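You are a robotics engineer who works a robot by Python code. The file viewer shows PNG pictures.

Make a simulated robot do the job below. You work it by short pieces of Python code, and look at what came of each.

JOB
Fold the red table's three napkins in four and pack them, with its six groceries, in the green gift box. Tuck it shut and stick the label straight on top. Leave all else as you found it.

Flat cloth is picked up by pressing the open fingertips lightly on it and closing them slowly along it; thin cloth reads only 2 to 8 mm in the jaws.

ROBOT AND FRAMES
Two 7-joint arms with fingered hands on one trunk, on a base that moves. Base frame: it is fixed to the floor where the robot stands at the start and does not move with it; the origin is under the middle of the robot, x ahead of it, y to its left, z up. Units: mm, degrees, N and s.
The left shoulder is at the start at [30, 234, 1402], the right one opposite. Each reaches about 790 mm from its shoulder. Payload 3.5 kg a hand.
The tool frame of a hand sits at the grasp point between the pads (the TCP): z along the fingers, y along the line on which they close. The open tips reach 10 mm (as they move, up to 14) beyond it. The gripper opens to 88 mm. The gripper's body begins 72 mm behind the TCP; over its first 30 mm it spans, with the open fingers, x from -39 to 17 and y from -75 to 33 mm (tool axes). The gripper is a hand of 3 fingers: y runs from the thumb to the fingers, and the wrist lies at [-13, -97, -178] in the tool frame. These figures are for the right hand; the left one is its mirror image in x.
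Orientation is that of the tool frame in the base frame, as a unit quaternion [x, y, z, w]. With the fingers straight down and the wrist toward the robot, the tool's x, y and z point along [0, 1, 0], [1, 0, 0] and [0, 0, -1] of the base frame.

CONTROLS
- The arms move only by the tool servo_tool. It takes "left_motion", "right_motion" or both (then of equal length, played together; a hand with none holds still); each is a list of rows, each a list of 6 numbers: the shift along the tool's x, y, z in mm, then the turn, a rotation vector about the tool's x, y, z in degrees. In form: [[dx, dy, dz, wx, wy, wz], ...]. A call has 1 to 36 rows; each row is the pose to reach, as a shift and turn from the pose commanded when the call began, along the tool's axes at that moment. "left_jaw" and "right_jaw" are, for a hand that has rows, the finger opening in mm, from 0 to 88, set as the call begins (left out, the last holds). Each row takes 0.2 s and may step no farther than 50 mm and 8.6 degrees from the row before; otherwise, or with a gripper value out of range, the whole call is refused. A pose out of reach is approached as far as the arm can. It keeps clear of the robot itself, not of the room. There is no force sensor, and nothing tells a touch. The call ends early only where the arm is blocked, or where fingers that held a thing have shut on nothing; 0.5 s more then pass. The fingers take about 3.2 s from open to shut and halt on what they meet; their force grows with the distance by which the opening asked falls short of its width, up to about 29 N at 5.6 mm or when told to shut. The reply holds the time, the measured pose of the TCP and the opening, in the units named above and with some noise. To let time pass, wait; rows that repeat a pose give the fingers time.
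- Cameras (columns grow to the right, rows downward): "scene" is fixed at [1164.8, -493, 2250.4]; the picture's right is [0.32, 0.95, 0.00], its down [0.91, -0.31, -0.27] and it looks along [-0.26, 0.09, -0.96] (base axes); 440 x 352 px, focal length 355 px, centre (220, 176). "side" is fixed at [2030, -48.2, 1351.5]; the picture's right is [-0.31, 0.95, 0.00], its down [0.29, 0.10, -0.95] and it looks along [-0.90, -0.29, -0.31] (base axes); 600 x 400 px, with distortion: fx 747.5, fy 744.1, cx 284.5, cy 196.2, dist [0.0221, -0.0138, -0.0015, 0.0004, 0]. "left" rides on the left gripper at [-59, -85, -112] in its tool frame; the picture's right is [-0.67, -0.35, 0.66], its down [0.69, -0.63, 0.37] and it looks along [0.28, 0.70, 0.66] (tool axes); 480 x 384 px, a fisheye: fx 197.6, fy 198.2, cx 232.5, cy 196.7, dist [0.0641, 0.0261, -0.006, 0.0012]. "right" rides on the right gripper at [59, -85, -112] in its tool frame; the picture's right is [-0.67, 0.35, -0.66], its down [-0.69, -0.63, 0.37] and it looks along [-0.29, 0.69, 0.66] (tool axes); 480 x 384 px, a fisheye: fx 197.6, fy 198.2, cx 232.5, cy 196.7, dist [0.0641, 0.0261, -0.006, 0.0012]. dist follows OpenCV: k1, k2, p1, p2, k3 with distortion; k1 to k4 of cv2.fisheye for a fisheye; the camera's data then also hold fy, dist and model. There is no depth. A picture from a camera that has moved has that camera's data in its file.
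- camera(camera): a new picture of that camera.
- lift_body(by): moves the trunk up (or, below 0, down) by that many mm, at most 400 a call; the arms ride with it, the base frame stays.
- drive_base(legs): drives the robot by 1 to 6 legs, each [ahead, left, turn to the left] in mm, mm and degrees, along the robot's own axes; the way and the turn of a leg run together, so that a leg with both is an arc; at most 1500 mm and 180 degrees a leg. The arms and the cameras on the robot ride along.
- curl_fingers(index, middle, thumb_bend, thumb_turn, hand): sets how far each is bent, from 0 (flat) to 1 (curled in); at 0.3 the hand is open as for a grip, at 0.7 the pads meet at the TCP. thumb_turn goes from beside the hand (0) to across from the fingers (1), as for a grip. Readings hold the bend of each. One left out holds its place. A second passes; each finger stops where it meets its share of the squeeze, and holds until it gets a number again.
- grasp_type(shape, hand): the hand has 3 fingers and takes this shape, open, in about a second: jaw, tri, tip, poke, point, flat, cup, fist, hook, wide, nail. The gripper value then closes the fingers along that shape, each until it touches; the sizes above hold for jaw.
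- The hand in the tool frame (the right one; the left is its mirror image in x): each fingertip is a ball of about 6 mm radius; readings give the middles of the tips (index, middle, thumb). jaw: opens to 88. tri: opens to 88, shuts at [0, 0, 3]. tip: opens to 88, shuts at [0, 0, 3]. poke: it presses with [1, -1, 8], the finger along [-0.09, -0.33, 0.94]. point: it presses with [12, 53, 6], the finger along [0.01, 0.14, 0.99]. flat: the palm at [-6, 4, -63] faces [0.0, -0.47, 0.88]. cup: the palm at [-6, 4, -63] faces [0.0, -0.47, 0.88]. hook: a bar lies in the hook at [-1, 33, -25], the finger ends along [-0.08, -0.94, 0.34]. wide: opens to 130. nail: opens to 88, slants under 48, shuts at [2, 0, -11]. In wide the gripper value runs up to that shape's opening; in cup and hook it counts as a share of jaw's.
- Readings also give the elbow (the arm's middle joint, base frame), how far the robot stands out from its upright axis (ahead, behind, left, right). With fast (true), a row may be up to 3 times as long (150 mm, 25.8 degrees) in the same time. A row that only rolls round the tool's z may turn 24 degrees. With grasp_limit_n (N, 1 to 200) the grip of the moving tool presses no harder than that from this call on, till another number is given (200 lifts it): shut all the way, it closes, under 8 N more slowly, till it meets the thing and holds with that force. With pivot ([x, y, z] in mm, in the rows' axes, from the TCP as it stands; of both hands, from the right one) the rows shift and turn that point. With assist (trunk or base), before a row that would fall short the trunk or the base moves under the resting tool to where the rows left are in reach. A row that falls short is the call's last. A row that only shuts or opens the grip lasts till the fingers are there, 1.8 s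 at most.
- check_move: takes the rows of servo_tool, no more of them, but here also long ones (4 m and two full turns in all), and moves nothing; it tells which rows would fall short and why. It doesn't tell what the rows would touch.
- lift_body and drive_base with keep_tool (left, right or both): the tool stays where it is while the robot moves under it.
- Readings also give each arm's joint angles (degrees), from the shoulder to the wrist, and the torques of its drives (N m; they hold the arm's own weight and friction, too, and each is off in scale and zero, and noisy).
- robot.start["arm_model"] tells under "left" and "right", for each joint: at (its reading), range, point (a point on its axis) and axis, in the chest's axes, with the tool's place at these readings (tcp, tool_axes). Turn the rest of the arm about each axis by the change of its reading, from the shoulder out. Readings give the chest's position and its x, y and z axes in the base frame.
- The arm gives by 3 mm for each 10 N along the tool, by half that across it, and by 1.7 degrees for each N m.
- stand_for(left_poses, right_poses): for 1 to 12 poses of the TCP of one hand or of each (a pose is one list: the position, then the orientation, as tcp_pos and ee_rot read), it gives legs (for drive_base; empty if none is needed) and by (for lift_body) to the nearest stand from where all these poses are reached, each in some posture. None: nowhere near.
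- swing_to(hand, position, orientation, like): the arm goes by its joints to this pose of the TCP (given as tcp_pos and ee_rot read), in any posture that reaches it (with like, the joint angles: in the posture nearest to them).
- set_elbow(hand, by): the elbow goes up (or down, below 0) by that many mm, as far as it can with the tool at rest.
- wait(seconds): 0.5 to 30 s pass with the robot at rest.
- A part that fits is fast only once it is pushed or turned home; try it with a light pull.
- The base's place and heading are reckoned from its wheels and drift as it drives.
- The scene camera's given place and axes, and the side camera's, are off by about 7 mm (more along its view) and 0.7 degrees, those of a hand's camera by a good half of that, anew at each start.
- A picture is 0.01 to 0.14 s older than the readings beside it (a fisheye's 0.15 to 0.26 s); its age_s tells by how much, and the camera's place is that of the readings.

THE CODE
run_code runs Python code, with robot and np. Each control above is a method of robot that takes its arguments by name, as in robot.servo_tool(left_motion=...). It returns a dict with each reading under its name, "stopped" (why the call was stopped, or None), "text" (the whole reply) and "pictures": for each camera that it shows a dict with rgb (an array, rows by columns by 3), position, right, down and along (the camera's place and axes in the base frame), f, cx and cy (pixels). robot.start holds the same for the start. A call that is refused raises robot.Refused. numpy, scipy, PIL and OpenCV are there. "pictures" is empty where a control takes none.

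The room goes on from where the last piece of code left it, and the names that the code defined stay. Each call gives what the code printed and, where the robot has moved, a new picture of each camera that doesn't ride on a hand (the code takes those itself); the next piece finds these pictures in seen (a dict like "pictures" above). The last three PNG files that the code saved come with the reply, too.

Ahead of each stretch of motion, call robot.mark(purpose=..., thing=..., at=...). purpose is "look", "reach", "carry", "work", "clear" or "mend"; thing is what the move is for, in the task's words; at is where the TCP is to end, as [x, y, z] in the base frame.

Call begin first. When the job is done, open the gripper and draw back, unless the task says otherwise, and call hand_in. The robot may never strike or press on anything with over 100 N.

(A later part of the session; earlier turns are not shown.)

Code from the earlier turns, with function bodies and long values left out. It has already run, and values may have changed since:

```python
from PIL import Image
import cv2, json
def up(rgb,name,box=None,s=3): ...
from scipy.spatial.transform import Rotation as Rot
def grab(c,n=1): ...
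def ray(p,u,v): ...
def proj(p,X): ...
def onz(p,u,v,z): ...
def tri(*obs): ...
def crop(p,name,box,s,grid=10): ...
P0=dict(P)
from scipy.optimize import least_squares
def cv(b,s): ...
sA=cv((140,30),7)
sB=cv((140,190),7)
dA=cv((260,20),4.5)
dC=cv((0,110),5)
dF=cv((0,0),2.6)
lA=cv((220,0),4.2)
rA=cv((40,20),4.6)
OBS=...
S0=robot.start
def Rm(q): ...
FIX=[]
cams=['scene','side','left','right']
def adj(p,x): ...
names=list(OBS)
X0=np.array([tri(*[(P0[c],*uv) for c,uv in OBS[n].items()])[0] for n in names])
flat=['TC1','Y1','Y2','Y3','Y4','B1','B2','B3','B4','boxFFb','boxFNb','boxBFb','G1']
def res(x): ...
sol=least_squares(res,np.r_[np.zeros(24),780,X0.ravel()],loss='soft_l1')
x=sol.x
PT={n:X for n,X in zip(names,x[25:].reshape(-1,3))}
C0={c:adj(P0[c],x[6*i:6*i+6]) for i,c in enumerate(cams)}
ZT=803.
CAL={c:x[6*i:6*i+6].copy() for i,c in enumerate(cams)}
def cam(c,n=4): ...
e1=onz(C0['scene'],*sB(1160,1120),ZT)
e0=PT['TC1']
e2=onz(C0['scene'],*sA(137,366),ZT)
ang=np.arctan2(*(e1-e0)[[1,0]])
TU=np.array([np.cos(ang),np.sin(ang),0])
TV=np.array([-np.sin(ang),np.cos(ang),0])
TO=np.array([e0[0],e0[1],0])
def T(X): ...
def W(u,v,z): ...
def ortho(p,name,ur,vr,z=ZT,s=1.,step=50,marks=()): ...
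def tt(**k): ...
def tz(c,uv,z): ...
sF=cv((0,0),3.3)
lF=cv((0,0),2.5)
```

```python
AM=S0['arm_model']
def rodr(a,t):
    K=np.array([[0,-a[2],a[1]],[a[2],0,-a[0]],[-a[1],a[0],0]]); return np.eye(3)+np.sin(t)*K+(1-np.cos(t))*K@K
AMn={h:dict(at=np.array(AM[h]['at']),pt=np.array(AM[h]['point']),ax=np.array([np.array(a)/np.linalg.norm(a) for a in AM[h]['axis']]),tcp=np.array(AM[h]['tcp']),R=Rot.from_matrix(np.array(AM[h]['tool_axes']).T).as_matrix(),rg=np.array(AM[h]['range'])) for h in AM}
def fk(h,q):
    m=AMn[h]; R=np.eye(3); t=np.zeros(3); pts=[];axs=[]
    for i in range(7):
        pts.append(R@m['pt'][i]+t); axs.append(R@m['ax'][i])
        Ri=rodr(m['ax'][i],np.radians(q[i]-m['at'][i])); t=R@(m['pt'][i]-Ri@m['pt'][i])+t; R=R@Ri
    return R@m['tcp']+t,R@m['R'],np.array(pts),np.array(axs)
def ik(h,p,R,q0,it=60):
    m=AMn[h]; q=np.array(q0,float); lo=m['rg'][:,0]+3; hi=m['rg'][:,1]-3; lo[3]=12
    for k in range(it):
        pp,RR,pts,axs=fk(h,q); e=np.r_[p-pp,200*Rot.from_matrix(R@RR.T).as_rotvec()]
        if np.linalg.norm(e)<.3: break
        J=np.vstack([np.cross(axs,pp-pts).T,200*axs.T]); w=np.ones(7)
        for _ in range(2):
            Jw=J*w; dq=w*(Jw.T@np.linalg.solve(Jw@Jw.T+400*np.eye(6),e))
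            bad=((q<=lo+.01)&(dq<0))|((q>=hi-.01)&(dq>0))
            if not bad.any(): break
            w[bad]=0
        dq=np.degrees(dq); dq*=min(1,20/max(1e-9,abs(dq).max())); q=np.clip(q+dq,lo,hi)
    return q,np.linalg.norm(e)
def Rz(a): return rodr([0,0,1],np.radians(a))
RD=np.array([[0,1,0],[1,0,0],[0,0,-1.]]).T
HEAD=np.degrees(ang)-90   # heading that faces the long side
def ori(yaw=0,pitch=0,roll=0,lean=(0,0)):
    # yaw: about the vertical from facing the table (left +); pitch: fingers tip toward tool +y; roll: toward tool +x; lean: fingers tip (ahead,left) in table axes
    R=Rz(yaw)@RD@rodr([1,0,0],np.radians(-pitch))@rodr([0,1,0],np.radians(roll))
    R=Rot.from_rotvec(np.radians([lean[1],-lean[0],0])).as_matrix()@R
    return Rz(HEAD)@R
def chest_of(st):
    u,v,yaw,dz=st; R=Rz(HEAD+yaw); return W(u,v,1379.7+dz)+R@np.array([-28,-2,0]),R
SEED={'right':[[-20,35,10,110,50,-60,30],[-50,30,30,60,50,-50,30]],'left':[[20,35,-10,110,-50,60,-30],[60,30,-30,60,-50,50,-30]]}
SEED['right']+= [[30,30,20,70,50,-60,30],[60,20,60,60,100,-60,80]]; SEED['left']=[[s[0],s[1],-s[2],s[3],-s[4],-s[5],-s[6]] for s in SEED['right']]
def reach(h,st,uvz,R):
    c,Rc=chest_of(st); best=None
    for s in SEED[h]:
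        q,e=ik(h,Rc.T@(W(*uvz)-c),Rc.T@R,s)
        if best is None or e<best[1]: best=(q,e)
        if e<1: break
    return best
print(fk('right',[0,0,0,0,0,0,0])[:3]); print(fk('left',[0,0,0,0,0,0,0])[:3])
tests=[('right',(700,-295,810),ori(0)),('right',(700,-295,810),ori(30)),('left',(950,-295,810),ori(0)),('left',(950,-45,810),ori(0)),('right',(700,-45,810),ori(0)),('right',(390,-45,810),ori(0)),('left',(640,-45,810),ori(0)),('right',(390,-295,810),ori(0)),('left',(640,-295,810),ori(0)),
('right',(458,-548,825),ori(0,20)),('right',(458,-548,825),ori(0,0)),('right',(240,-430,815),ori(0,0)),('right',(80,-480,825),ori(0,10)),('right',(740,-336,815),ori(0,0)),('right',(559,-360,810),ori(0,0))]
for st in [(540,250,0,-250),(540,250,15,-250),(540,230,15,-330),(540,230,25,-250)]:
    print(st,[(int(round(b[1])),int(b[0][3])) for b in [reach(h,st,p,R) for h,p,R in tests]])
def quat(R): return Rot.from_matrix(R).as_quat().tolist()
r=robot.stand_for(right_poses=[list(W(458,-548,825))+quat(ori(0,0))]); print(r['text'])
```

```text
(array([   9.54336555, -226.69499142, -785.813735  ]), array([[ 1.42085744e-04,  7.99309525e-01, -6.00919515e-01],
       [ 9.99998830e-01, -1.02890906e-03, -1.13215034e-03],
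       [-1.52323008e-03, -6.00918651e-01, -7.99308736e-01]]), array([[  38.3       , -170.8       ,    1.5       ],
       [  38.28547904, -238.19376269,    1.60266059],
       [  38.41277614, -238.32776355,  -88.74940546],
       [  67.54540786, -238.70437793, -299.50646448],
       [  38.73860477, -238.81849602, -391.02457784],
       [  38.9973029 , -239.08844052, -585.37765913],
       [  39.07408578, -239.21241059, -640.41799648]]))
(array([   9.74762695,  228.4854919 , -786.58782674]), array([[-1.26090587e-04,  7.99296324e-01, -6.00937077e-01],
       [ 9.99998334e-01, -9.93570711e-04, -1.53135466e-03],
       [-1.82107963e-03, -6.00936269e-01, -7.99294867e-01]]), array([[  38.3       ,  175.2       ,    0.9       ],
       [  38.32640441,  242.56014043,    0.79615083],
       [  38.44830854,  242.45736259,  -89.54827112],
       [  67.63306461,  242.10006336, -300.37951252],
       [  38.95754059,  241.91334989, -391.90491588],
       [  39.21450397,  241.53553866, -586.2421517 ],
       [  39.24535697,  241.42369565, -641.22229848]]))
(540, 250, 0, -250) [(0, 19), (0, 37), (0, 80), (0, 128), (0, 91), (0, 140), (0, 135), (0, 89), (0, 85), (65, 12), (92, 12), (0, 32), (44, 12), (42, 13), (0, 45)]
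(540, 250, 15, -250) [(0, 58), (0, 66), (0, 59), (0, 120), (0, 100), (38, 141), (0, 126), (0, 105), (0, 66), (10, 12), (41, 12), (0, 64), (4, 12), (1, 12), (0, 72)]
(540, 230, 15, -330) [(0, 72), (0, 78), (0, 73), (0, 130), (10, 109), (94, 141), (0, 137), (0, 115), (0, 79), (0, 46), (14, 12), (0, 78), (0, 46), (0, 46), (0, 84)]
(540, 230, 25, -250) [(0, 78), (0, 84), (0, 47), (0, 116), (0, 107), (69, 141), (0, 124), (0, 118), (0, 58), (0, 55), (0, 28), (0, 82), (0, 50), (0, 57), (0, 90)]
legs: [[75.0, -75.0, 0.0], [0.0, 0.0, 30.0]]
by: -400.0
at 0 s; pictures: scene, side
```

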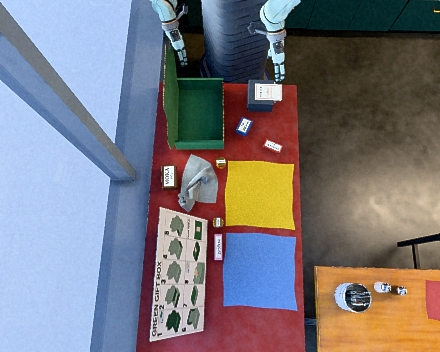

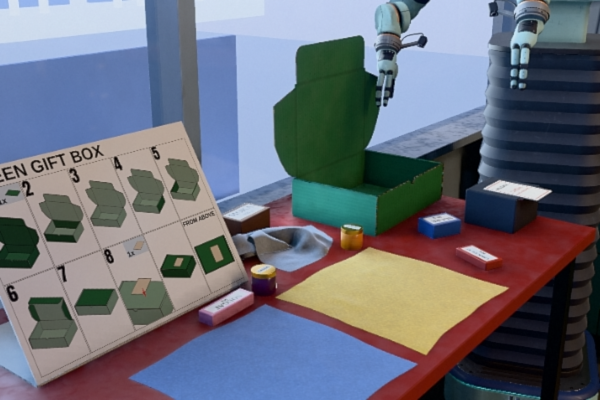

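```python
def leg_between(a,b):
    # a,b: (x,y,heading deg) ; returns twist leg
    d=Rz(-a[2])[:2,:2]@(np.array(b[:2])-a[:2]); th=np.radians(b[2]-a[2])
    if abs(th)<1e-6: return [d[0],d[1],0.]
    V=np.array([[np.sin(th),-(1-np.cos(th))],[1-np.cos(th),np.sin(th)]])/th
    w=np.linalg.solve(V,d); return [float(w[0]),float(w[1]),float(np.degrees(th))]
def along_leg(a,l,s):
    th=np.radians(l[2])*s; w=np.array(l[:2])*s
    V=np.eye(2) if abs(th)<1e-9 else np.array([[np.sin(th),-(1-np.cos(th))],[1-np.cos(th),np.sin(th)]])/th
    d=Rz(a[2])[:2,:2]@V@w; return np.array([a[0]+d[0],a[1]+d[1],a[2]+l[2]*s])
st0=np.array([-406.8,-263.5,20.1])
def drect(p,u0,u1,v0,v1): return np.hypot(max(u0-p[0],0,p[0]-u1),max(v0-p[1],0,p[1]-v1))
def clear(s):
    R=Rz(s[2])[:2,:2]; pts=[s[:2]+R@[a,b] for a in np.linspace(-140,140,5) for b in np.linspace(-120,120,5)]
    return [round(min(drect(p,*r) for p in pts)-100) for r in [(0,1300,-630,0),(798,1500,60,800),(-1500,-875,-1000,2000),(570,650,750,1100)]]
WPS=[st0,np.array([-230,330,-25.]),np.array([520,290,-80.])]
for a,b in zip(WPS[:-1],WPS[1:]):
    l=leg_between(a,b); print(np.round(l,1))
    for s in np.linspace(0,1,7):
        q=along_leg(a,l,s); R=Rz(q[2])[:2,:2]
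        print('  ',np.round(q),clear(q),'L',np.round(q[:2]+R@[525,-73]),'R',np.round(q[:2]+R@[286,-370]),'Relb',np.round(q[:2]+R@[-95,-480]))
```

```text
[155.2 616.3 -45.1]
   [-407. -264.   20.] [134, 1003, 195, 1130] L [ 111. -152.] R [ -11. -513.] Relb [-331. -747.]
   [-411. -158.   13.] [148, 987, 201, 1056] L [ 117. -115.] R [ -51. -457.] Relb [-399. -647.]
   [-401.  -52.    5.] [151, 964, 224, 976] L [128. -79.] R [ -84. -396.] Relb [-453. -539.]
   [-378.   51.   -2.] [140, 931, 252, 893] L [144. -45.] R [-108. -331.] Relb [-493. -425.]
   [-341.  150.  -10.] [123, 880, 276, 806] L [164. -13.] R [-123. -264.] Relb [-517. -306.]
   [-291.  244.  -17.] [113, 820, 314, 717] L [188.  16.] R [-130. -195.] Relb [-526. -186.]
   [-230.  330.  -25.] [123, 750, 367, 624] L [215.  42.] R [-127. -126.] Relb [-519.  -65.]
[507.6 593.2 -55. ]
   [-230.  330.  -25.] [123, 750, 367, 624] L [215.  42.] R [-127. -126.] Relb [-519.  -65.]
   [-108.  374.  -34.] [105, 623, 484, 509] L [286.  19.] R [-79. -93.] Relb [-456.   30.]
   [ 20. 398. -43.] [115, 494, 611, 414] L [352. -15.] R [-26. -67.] Relb [-379.  114.]
   [150. 402. -52.] [118, 368, 744, 326] L [412. -59.] R [ 30. -50.] Relb [-289.  185.]
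   [279. 384. -62.] [104, 247, 882, 213] L [ 464. -112.] R [ 89. -43.] Relb [-189.  240.]
   [403. 347. -71.] [75, 136, 1019, 152] L [ 507. -173.] R [148. -45.] Relb [-81. 279.]
   [520. 290. -80.] [31, 36, 1153, 201] L [ 539. -240.] R [205. -56.] Relb [ 31. 300.]
at 0 s; pictures: none, as the robot has not moved
```

```python
robot.mark(purpose="reach",thing="yellow napkin",at=W(390,-50,900).tolist())
LAST=r=robot.drive_base(legs=[leg_between(WPS[0],WPS[1])]); print(r['text'])
def stand(r):
    a=r['robot x, y, heading']; t=T([a[0],a[1],0]); return np.array([t[0],t[1],a[2]-np.degrees(ang)])
print(stand(r))
P1={c:cam(c,6) for c in cams}; S1=r
up(P1['left']['rgb'],'a.png',s=2.5); up(P1['right']['rgb'],'b.png',s=2.5); up(P1['scene']['rgb'],'c.png',s=3)
```

```text
time_s: 3.8
left_tcp_pos: [682.7, 65.3, 1103.7]
left_ee_rot: [0.926, 0.377, 0.0, -0.002]
left_width: 87.8
left_shape: jaw
left_bend: [0.3, 0.3, 0.3, 0.97]
left_fingertips: [[-4.2, 49.3, 1.6], [8.6, 49.8, 4.2], [0.0, -49.7, 1.0]]
left_joint angles: [94.9, 13.2, -101.9, 72.6, -138.0, 69.9, -104.5]
left_joint torques: [9.59, 5.3, 5.84, -0.67, -0.25, -0.12, 0.09]
left_elbow: [730.0, 385.0, 1406.1]
right_tcp_pos: [304.1, 30.0, 1005.5]
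right_ee_rot: [0.927, 0.375, 0.001, -0.001]
right_width: 87.8
right_shape: jaw
right_bend: [0.3, 0.3, 0.3, 0.97]
right_fingertips: [[5.4, 49.5, 2.3], [-9.4, 50.0, 3.1], [0.5, -50.0, 0.9]]
right_joint angles: [-25.9, 38.6, 5.5, 128.8, 51.7, -74.0, 34.6]
right_joint torques: [1.05, 5.72, 2.94, 4.09, -0.1, 0.19, 0.07]
right_elbow: [1.0, 265.0, 1164.0]
trunk travel left (down, up): [-455.0, 0.0]
robot x, y, heading: [373.1, 494.4, -46.2]
stands out: [590.0, 230.0, 300.0, 500.0]
chest position: [348.5, 511.7, 1379.7]
chest axes: [[0.6964, -0.7177, -0.0006], [0.7176, 0.6964, 0.0032], [-0.0019, -0.0026, 1.0]]
[-230.50186486  330.23076834  -25.69337944]
at 4 s; pictures: scene, side, a.png, b.png, c.png
```

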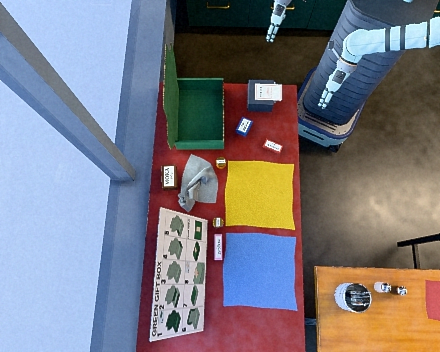

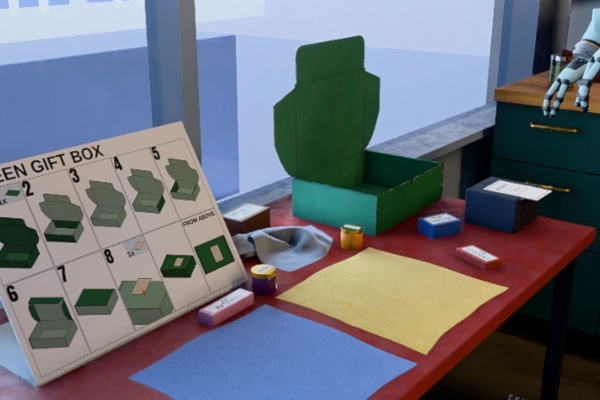

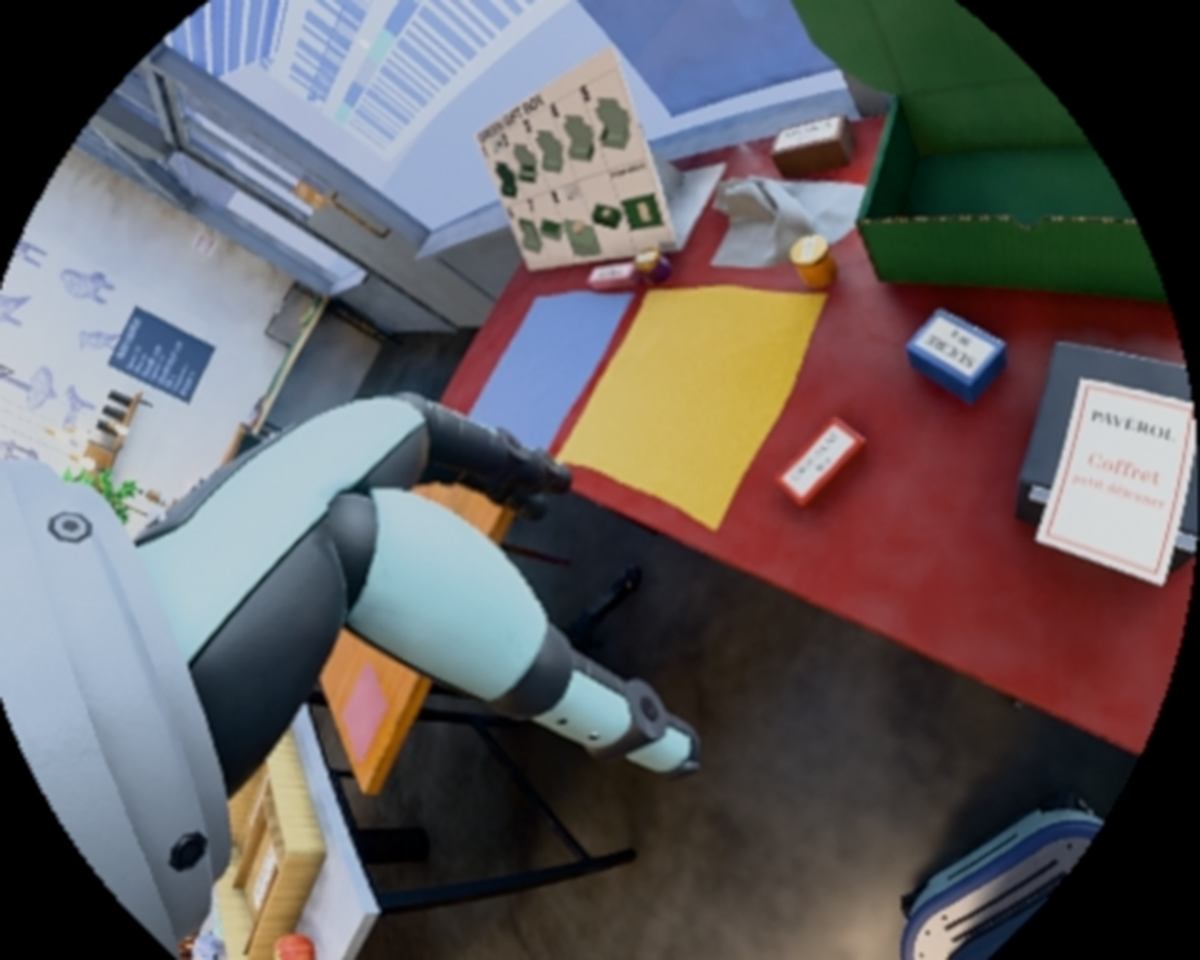

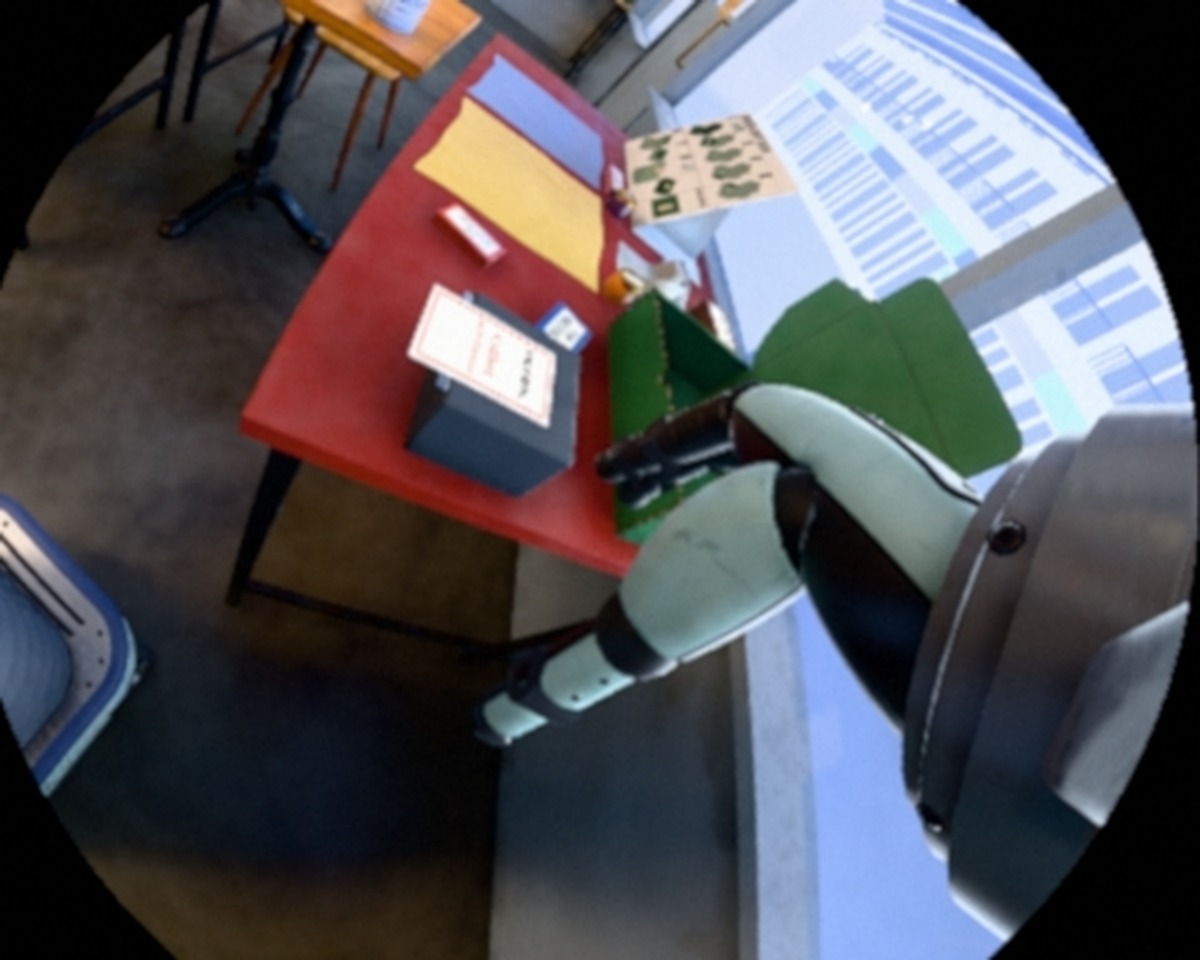

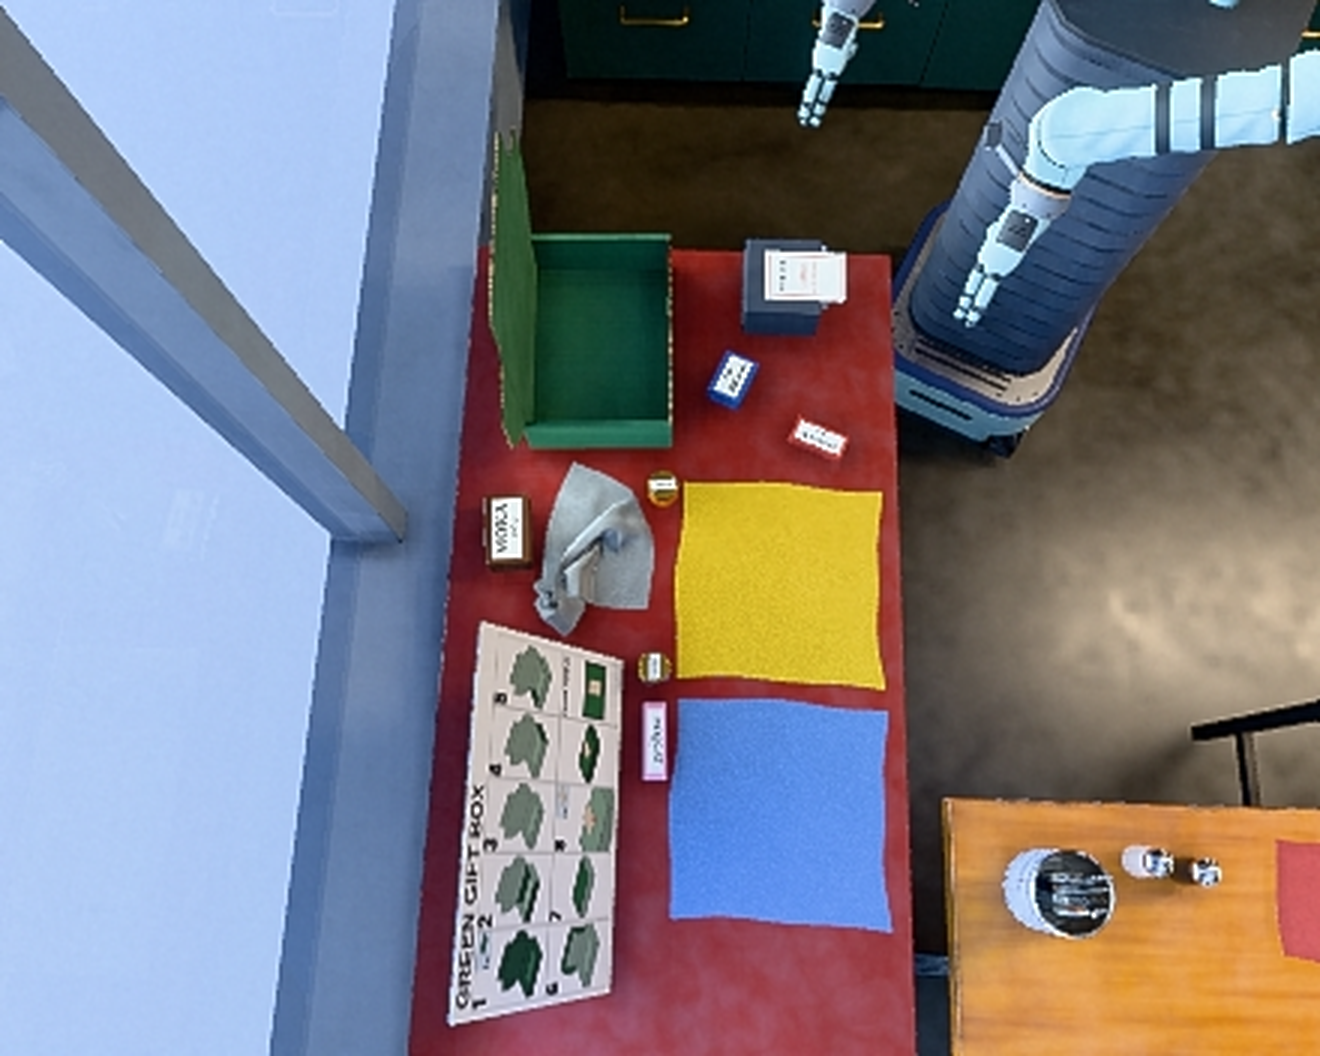

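```python
def tzp(p,uv,z): return np.round(T(onz(p,*uv,z)))
print('pedestal feet',tzp(P1['right'],lF(165,232),10),tzp(P1['right'],lF(325,248),10),tzp(P1['right'],lF(255,185),100),tzp(P1['left'],lF(635,578),10))
print('stool',tzp(P1['right'],lF(333,190),0),tzp(P1['left'],lF(568,563),0))
print('bench foot',tzp(P1['left'],lF(635,855),10),'bench corner',tzp(P1['left'],lF(380,915),750),'orange c',tzp(P1['left'],lF(372,790),735))
s3=cv((0,0),3)
a=r['robot x, y, heading']
def inrob(X): return np.round(Rz(-a[2])@(X-[a[0],a[1],0]))
print('plate',[inrob(onz(P1['scene'],*s3(*q),1085)) for q in [(1048,5),(1065,28),(1120,55),(1180,78),(1230,80),(1290,55),(1310,10)]])
print('col foot',[inrob(onz(P1['scene'],*s3(*q),260)) for q in [(912,310),(925,338),(1010,376),(1045,365)]])
print('base',[inrob(onz(P1['scene'],*s3(*q),260)) for q in [(895,365),(980,408),(1025,416),(1055,398),(1090,320)]])
print('Y check',[ (np.round((proj(P1['left'],PT[n])+.5)*2.5),np.round((proj(P1['right'],PT[n])+.5)*2.5)) for n in ['Y1','Y2','Y3','L3','TC1']])
```

```text
pedestal feet [866. 500.  10.] [1101.   97.   10.] [1100.  362.  100.] [1072.  126.   10.]
stool [1403.  189.    0.] [1381.  202.    0.]
bench foot [609. 784.  10.] bench corner [606. 800. 750.] orange c [805. 683. 735.]
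plate [array([  93., -146., 1085.]), array([ 116., -113., 1085.]), array([ 124.,  -34., 1085.]), array([ 122.,   48., 1085.]), array([  95.,  106., 1085.]), array([  23.,  163., 1085.]), array([ -57.,  164., 1085.])]
col foot [array([ 106., -138.,  260.]), array([152., -89., 260.]), array([151.,  98., 260.]), array([ 96., 152., 260.])]
base [array([ 235., -119.,  260.]), array([243.,  71., 260.]), array([218., 157., 260.]), array([154., 196., 260.]), array([-40., 196., 260.])]
Y check [(array([821., 297.]), array([591., 291.])), (array([709., 529.]), array([408., 165.])), (array([552., 461.]), array([460.,  95.])), (array([1015.,  542.]), array([426., 278.])), (array([1127.,  750.]), array([234., 408.]))]
at 4 s; pictures: none, as the robot has not moved
```

```python
s=stand(r); goal=np.array([530,270,-80.]); l=leg_between(s,goal); print(l)
print([clear(along_leg(s,l,t)) for t in np.linspace(0,1,6)])
LAST=r=robot.drive_base(legs=[l]); print(r['text']); print(stand(r))
P2={c:cam(c,6) for c in cams}; S2=r
up(P2['left']['rgb'],'a.png',s=3); up(P2['right']['rgb'],'b.png',s=3); up(P2['side']['rgb'],'c.png',s=2.6)
```

```text
[526.8097889584229, 591.6605716297644, -54.30662055601141]
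[[125, 750, 366, 625], [101, 593, 512, 488], [110, 437, 670, 383], [100, 287, 835, 258], [66, 148, 1001, 165], [11, 26, 1163, 221]]
time_s: 7.9
left_tcp_pos: [912.2, -317.9, 1103.3]
left_ee_rot: [0.997, -0.078, -0.001, -0.003]
left_width: 87.8
left_shape: jaw
left_bend: [0.3, 0.3, 0.3, 0.97]
left_fingertips: [[-4.2, 49.3, 1.6], [8.6, 49.8, 4.2], [0.0, -49.7, 1.0]]
left_joint angles: [95.1, 13.2, -101.9, 72.9, -138.1, 70.1, -104.2]
left_joint torques: [9.8, 4.58, 6.56, -1.01, -0.17, -0.1, 0.07]
left_elbow: [1193.0, -163.0, 1407.0]
right_tcp_pos: [657.8, -35.0, 1006.6]
right_ee_rot: [0.997, -0.08, 0.0, -0.002]
right_width: 87.8
right_shape: jaw
right_bend: [0.3, 0.3, 0.3, 0.97]
right_fingertips: [[5.4, 49.5, 2.3], [-9.4, 50.0, 3.1], [0.5, -50.0, 0.9]]
right_joint angles: [-26.2, 38.6, 5.7, 128.9, 51.7, -73.8, 34.4]
right_joint torques: [0.83, 6.51, 3.2, 3.34, -0.04, 0.15, 0.06]
right_elbow: [662.0, 352.0, 1165.0]
trunk travel left (down, up): [-455.0, 0.0]
robot x, y, heading: [1072.5, 189.3, -99.1]
stands out: [590.0, 260.0, 310.0, 500.0]
chest position: [1072.1, 214.7, 1379.8]
chest axes: [[-0.1599, -0.9871, -0.0032], [0.9871, -0.1599, -0.0009], [0.0004, -0.0033, 1.0]]
cut short: leg 1
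[531.45965074 289.47517061 -78.59337944]
at 8 s; pictures: scene, side, a.png, b.png, c.png
```

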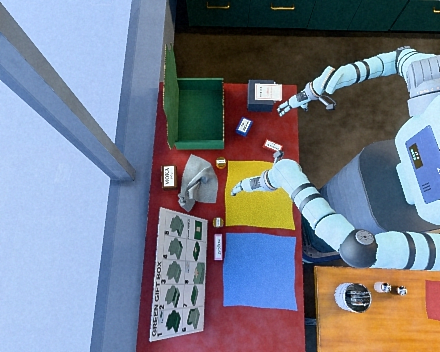

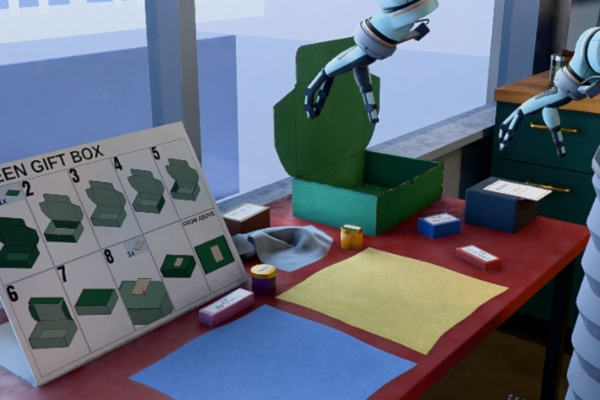

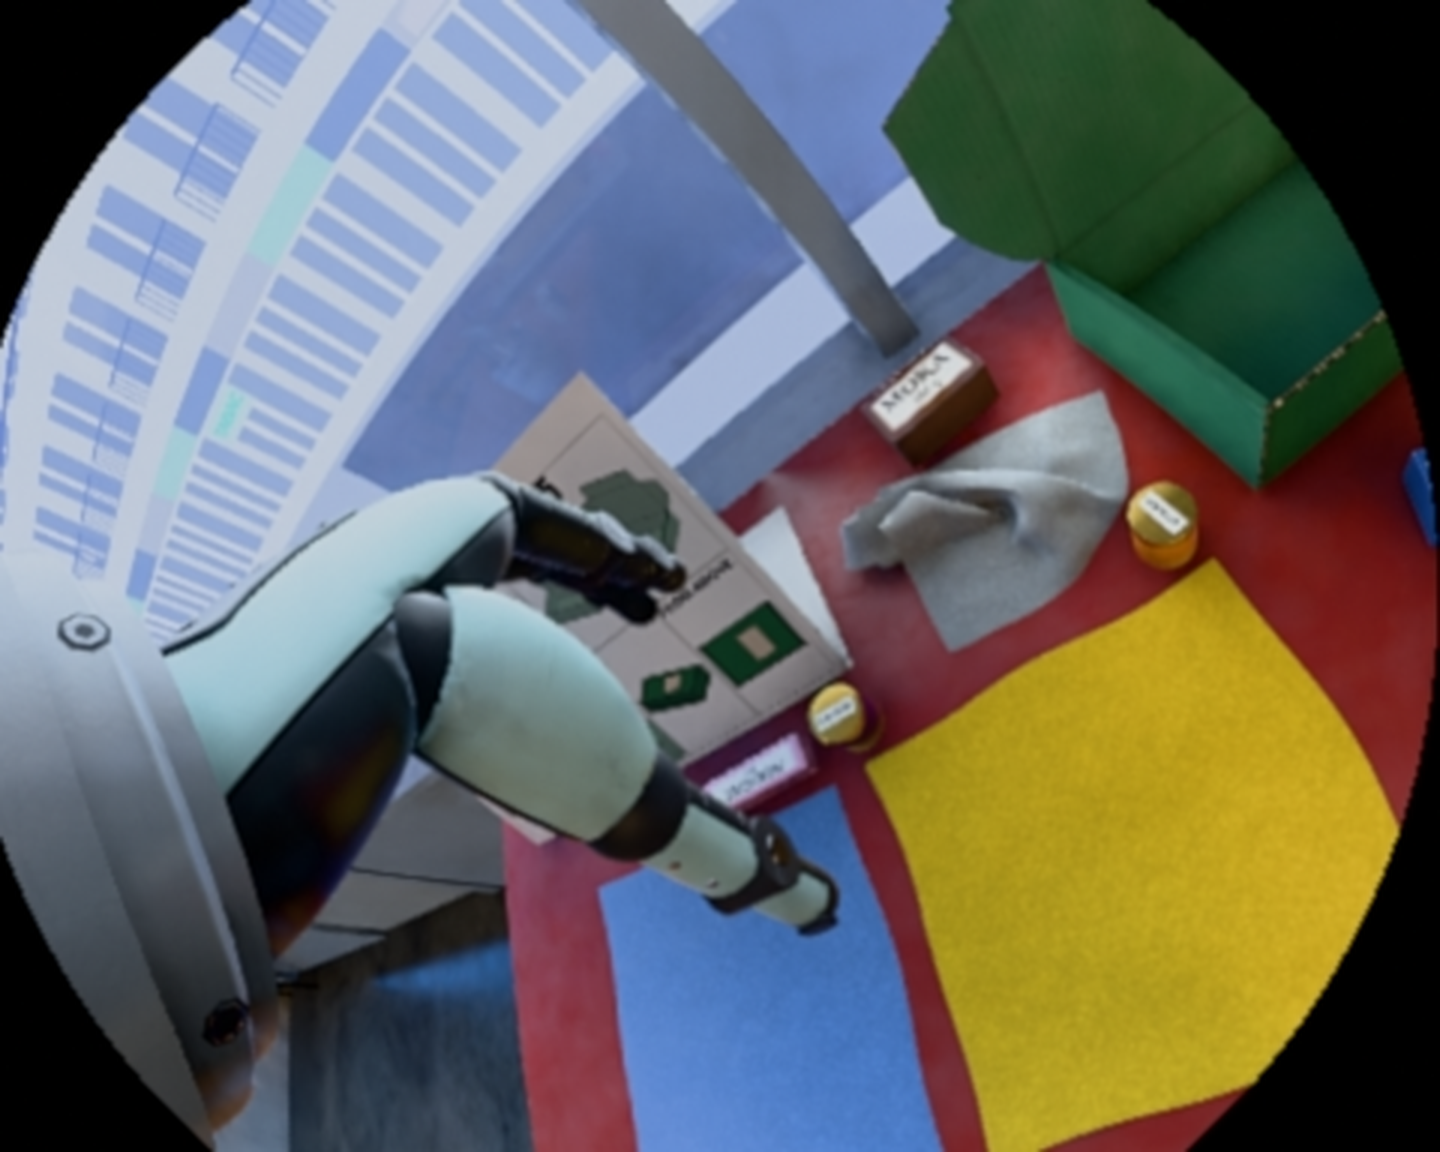

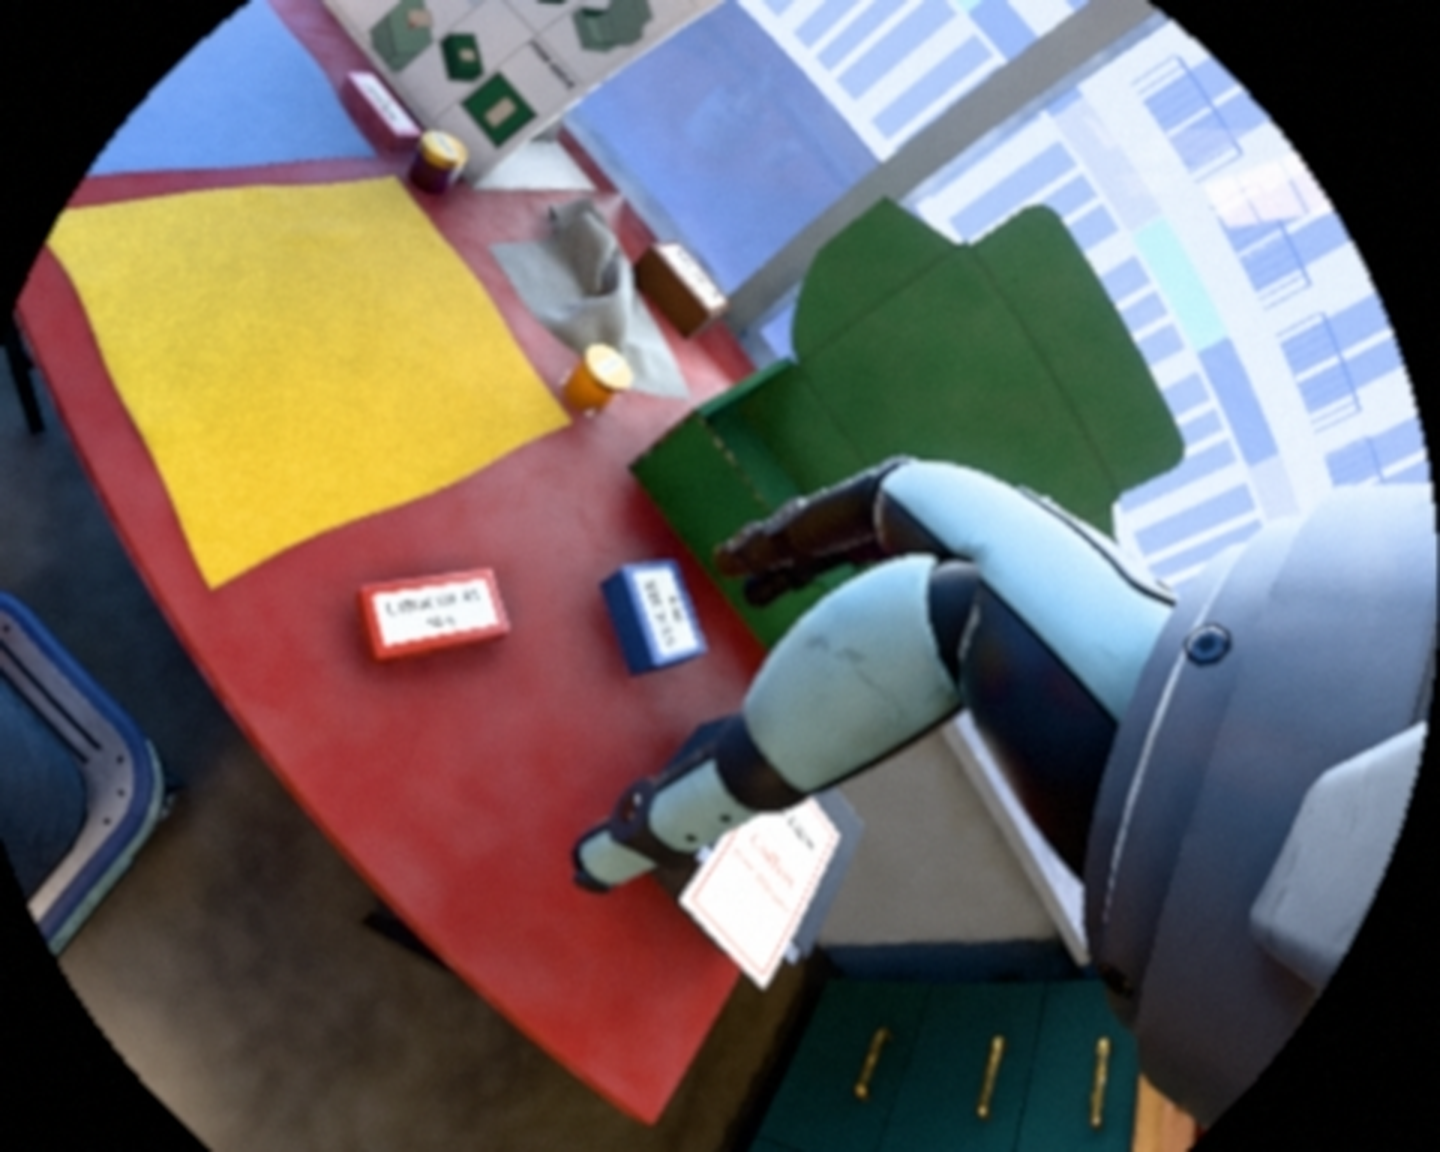

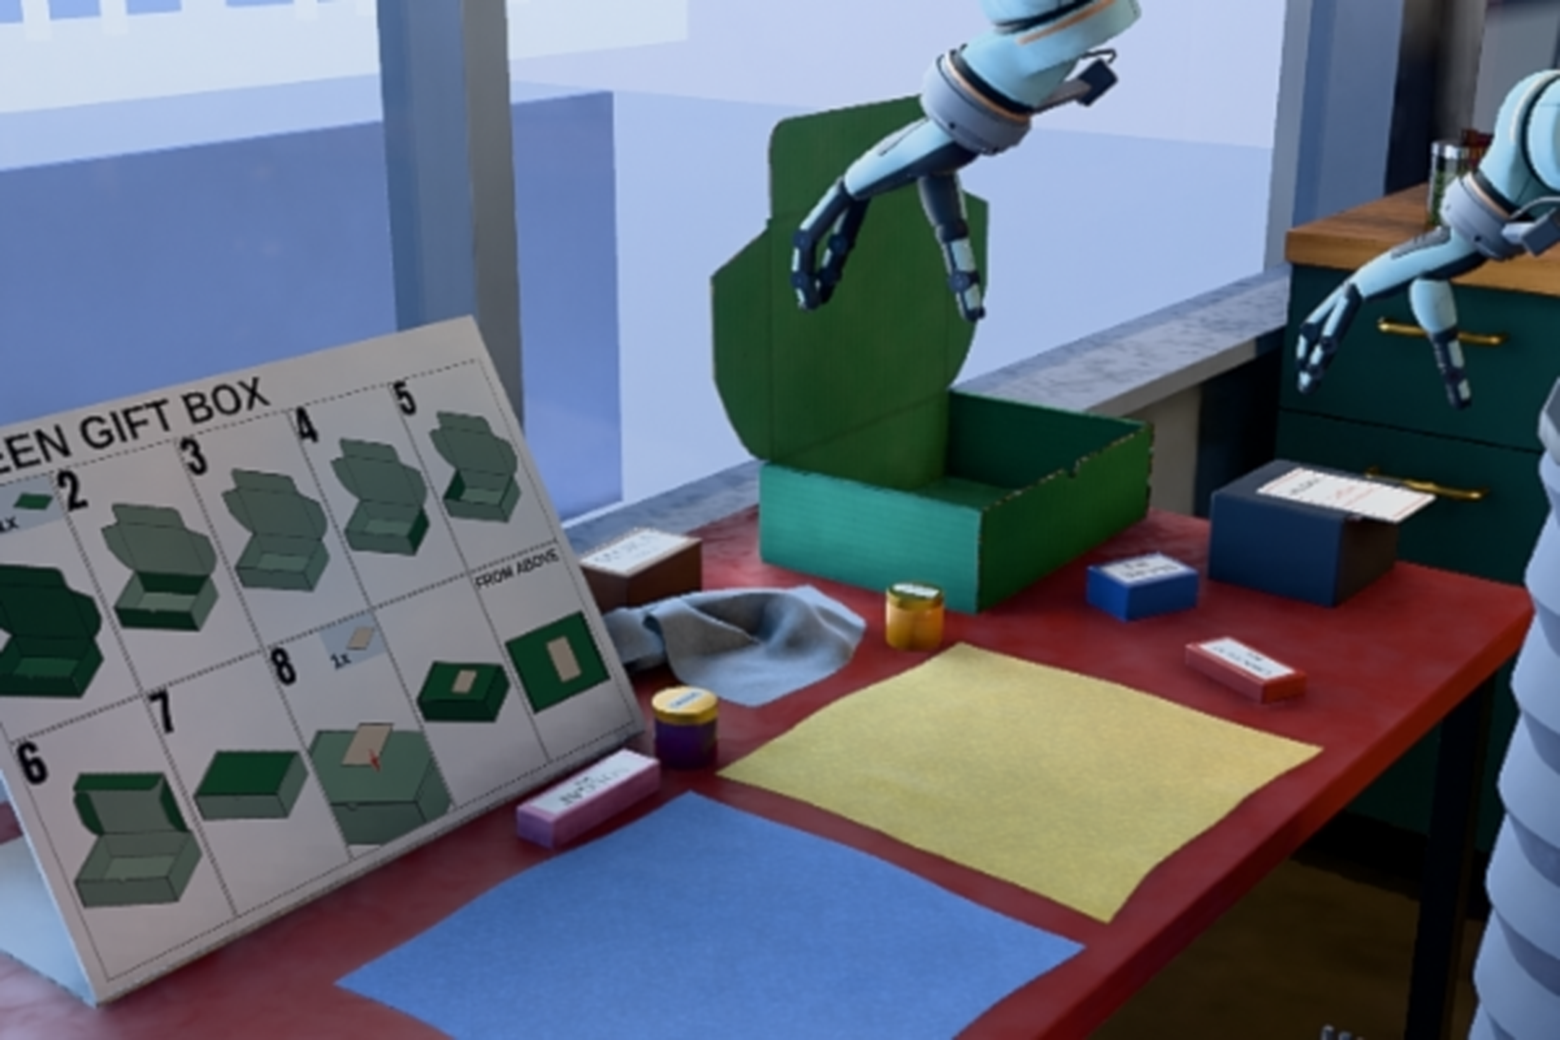

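```python
print(r['stopped'], {k:v for k,v in r.items() if k not in S0})
a_=crop(C0['scene'],'a.png',(290,120,440,352),5); b_=crop(P2['scene'],'a.png',(290,120,440,352),5)
im=Image.new('RGB',(a_.width*2,a_.height)); im.paste(a_,(0,0)); im.paste(b_,(a_.width,0)); im.save('a.png')
# bundle adjustment with hand-camera mounts and base drift
def mount(p,tcp,R,xm):
    # correct a hand camera by xm (shift and turn in tool axes)
    q=dict(p); Rr=R@Rot.from_rotvec(np.radians(xm[3:6])).as_matrix()@R.T
    q['position']=p['position']+R@xm[:3]
    for k in ['right','down','along']: q[k]=Rr@p[k]
    return q
DC=np.array([900.,-100,0])
def Dp(X,d): return (Rz(d[2])@(np.asarray(X,float)-DC).T).T+DC+np.array([d[0],d[1],0])
def Dinv(X,d): return (Rz(-d[2])@(np.asarray(X,float)-DC-np.array([d[0],d[1],0])).T).T+DC
def drift(p,d):
    q=dict(p); q['position']=Dp(p['position'],d)
    for k in ['right','down','along']: q[k]=Rz(d[2])@p[k]
    return q
f3=cv((0,0),3)
HV=[(0,'left',P0['left'],S0,{n:o['left'] for n,o in OBS.items() if 'left' in o}),(0,'right',P0['right'],S0,{n:o['right'] for n,o in OBS.items() if 'right' in o}),
(1,'left',P1['left'],S1,dict(Y1=lF(826,294),Y2=lF(716,529),Y3=lF(557,460),Y4=lF(648,290),B1=lF(634,293),B4=lF(535,297),L3=lF(1037,541),L4=lF(1163,583),L2=lF(1081,379),boxFFt=lF(861,221),boxFFb=lF(880,281),G1=lF(711,265),cardT=lF(611,48),D1=lF(1057,342))),
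(1,'right',P1['right'],S1,dict(Y1=lF(598,292),Y2=lF(415,166),Y3=lF(467,96),B3=lF(496,55),L3=lF(436,284),L4=lF(408,356),L1=lF(548,429),L2=lF(557,352),TC1=lF(243,415),boxFFt=lF(655,290),cardT=lF(796,190))),
(2,'left',P2['left'],S2,dict(Y1=f3(1212,559),Y4=f3(866,765),B1=f3(835,786),B4=f3(599,887),G1=f3(950,651),boxFFt=f3(1270,408),boxFFb=f3(1257,489),cardT=f3(582,371),cardB=f3(852,663),boxBFb=f3(1071,333))),
(2,'right',P2['right'],S2,dict(Y1=f3(571,425),Y2=f3(213,590),Y4=f3(397,177),B1=f3(378,156),G1=f3(490,244),boxFFt=f3(695,412),boxFFb=f3(630,467),L4=f3(765,989),L3=f3(679,902),TC1=f3(655,1124)))]
for k,h,p,S,o in HV[2:]:
    print(k,h,{n:np.round(proj(p,PT[n])-uv,1).tolist() for n,uv in o.items()})
crop(P2['side'],'b.png',(290,0,600,170),5)
crop(P2['scene'],'c.png',(220,80,320,210),10)
for h in['left','right']:
    for i in range(3):
        X=np.array(S2[h+'_tcp_pos'])+Rm(S2[h+'_ee_rot'])@np.array(S2[h+'_fingertips'][i]); print(h,i,np.round((proj(P2['side'],X)+.5-[290,0])*5),np.round((proj(P2['scene'],X)+.5-[220,80])*10))
```

```text
None {'cut short': 'leg 1'}
1 left {'Y1': [-2.1, 1.3], 'Y2': [-2.8, -0.1], 'Y3': [-2.1, 0.2], 'Y4': [-1.4, 1.2], 'B1': [-1.4, 0.6], 'B4': [-0.2, 0.3], 'L3': [-8.8, 0.3], 'L4': [-8.4, 1.9], 'L2': [-6.9, 1.7], 'boxFFt': [-5.0, 1.9], 'boxFFb': [-3.1, 1.6], 'G1': [-2.0, 0.7], 'cardT': [-0.3, -0.7], 'D1': [-6.0, 2.2]}
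1 right {'Y1': [-2.6, -0.3], 'Y2': [-2.7, -0.5], 'Y3': [-2.7, -0.4], 'B3': [-1.5, -0.7], 'L3': [-4.2, -2.5], 'L4': [-4.5, -2.9], 'L1': [-3.9, -2.2], 'L2': [-4.2, -0.0], 'TC1': [-3.5, -2.9], 'boxFFt': [-2.2, -1.4], 'cardT': [0.1, 1.1]}
2 left {'Y1': [-4.1, 4.2], 'Y4': [-4.0, 3.3], 'B1': [-3.6, 2.3], 'B4': [-1.8, 1.6], 'G1': [-4.1, 4.3], 'boxFFt': [-6.6, 7.4], 'boxFFb': [-4.1, 5.0], 'cardT': [-2.6, 4.7], 'cardB': [-3.2, 4.3], 'boxBFb': [-2.8, 4.5]}
2 right {'Y1': [-5.8, -2.5], 'Y2': [-10.3, -3.1], 'Y4': [-7.0, -2.4], 'B1': [-6.3, -2.2], 'G1': [-6.8, -1.8], 'boxFFt': [-6.2, -2.6], 'boxFFb': [-6.8, -0.8], 'L4': [-7.4, 1.1], 'L3': [-8.8, -0.7], 'TC1': [-7.7, 1.2]}
left 0 [138. 563.] [ 125. 1072.]
left 1 [120. 579.] [ 130. 1110.]
left 2 [427. 592.] [ 418. 1033.]
right 0 [1067.  736.] [595. 320.]
right 1 [1074.  729.] [585. 286.]
right 2 [1359.  760.] [845. 266.]
at 8 s; pictures: a.png, b.png, c.png
```

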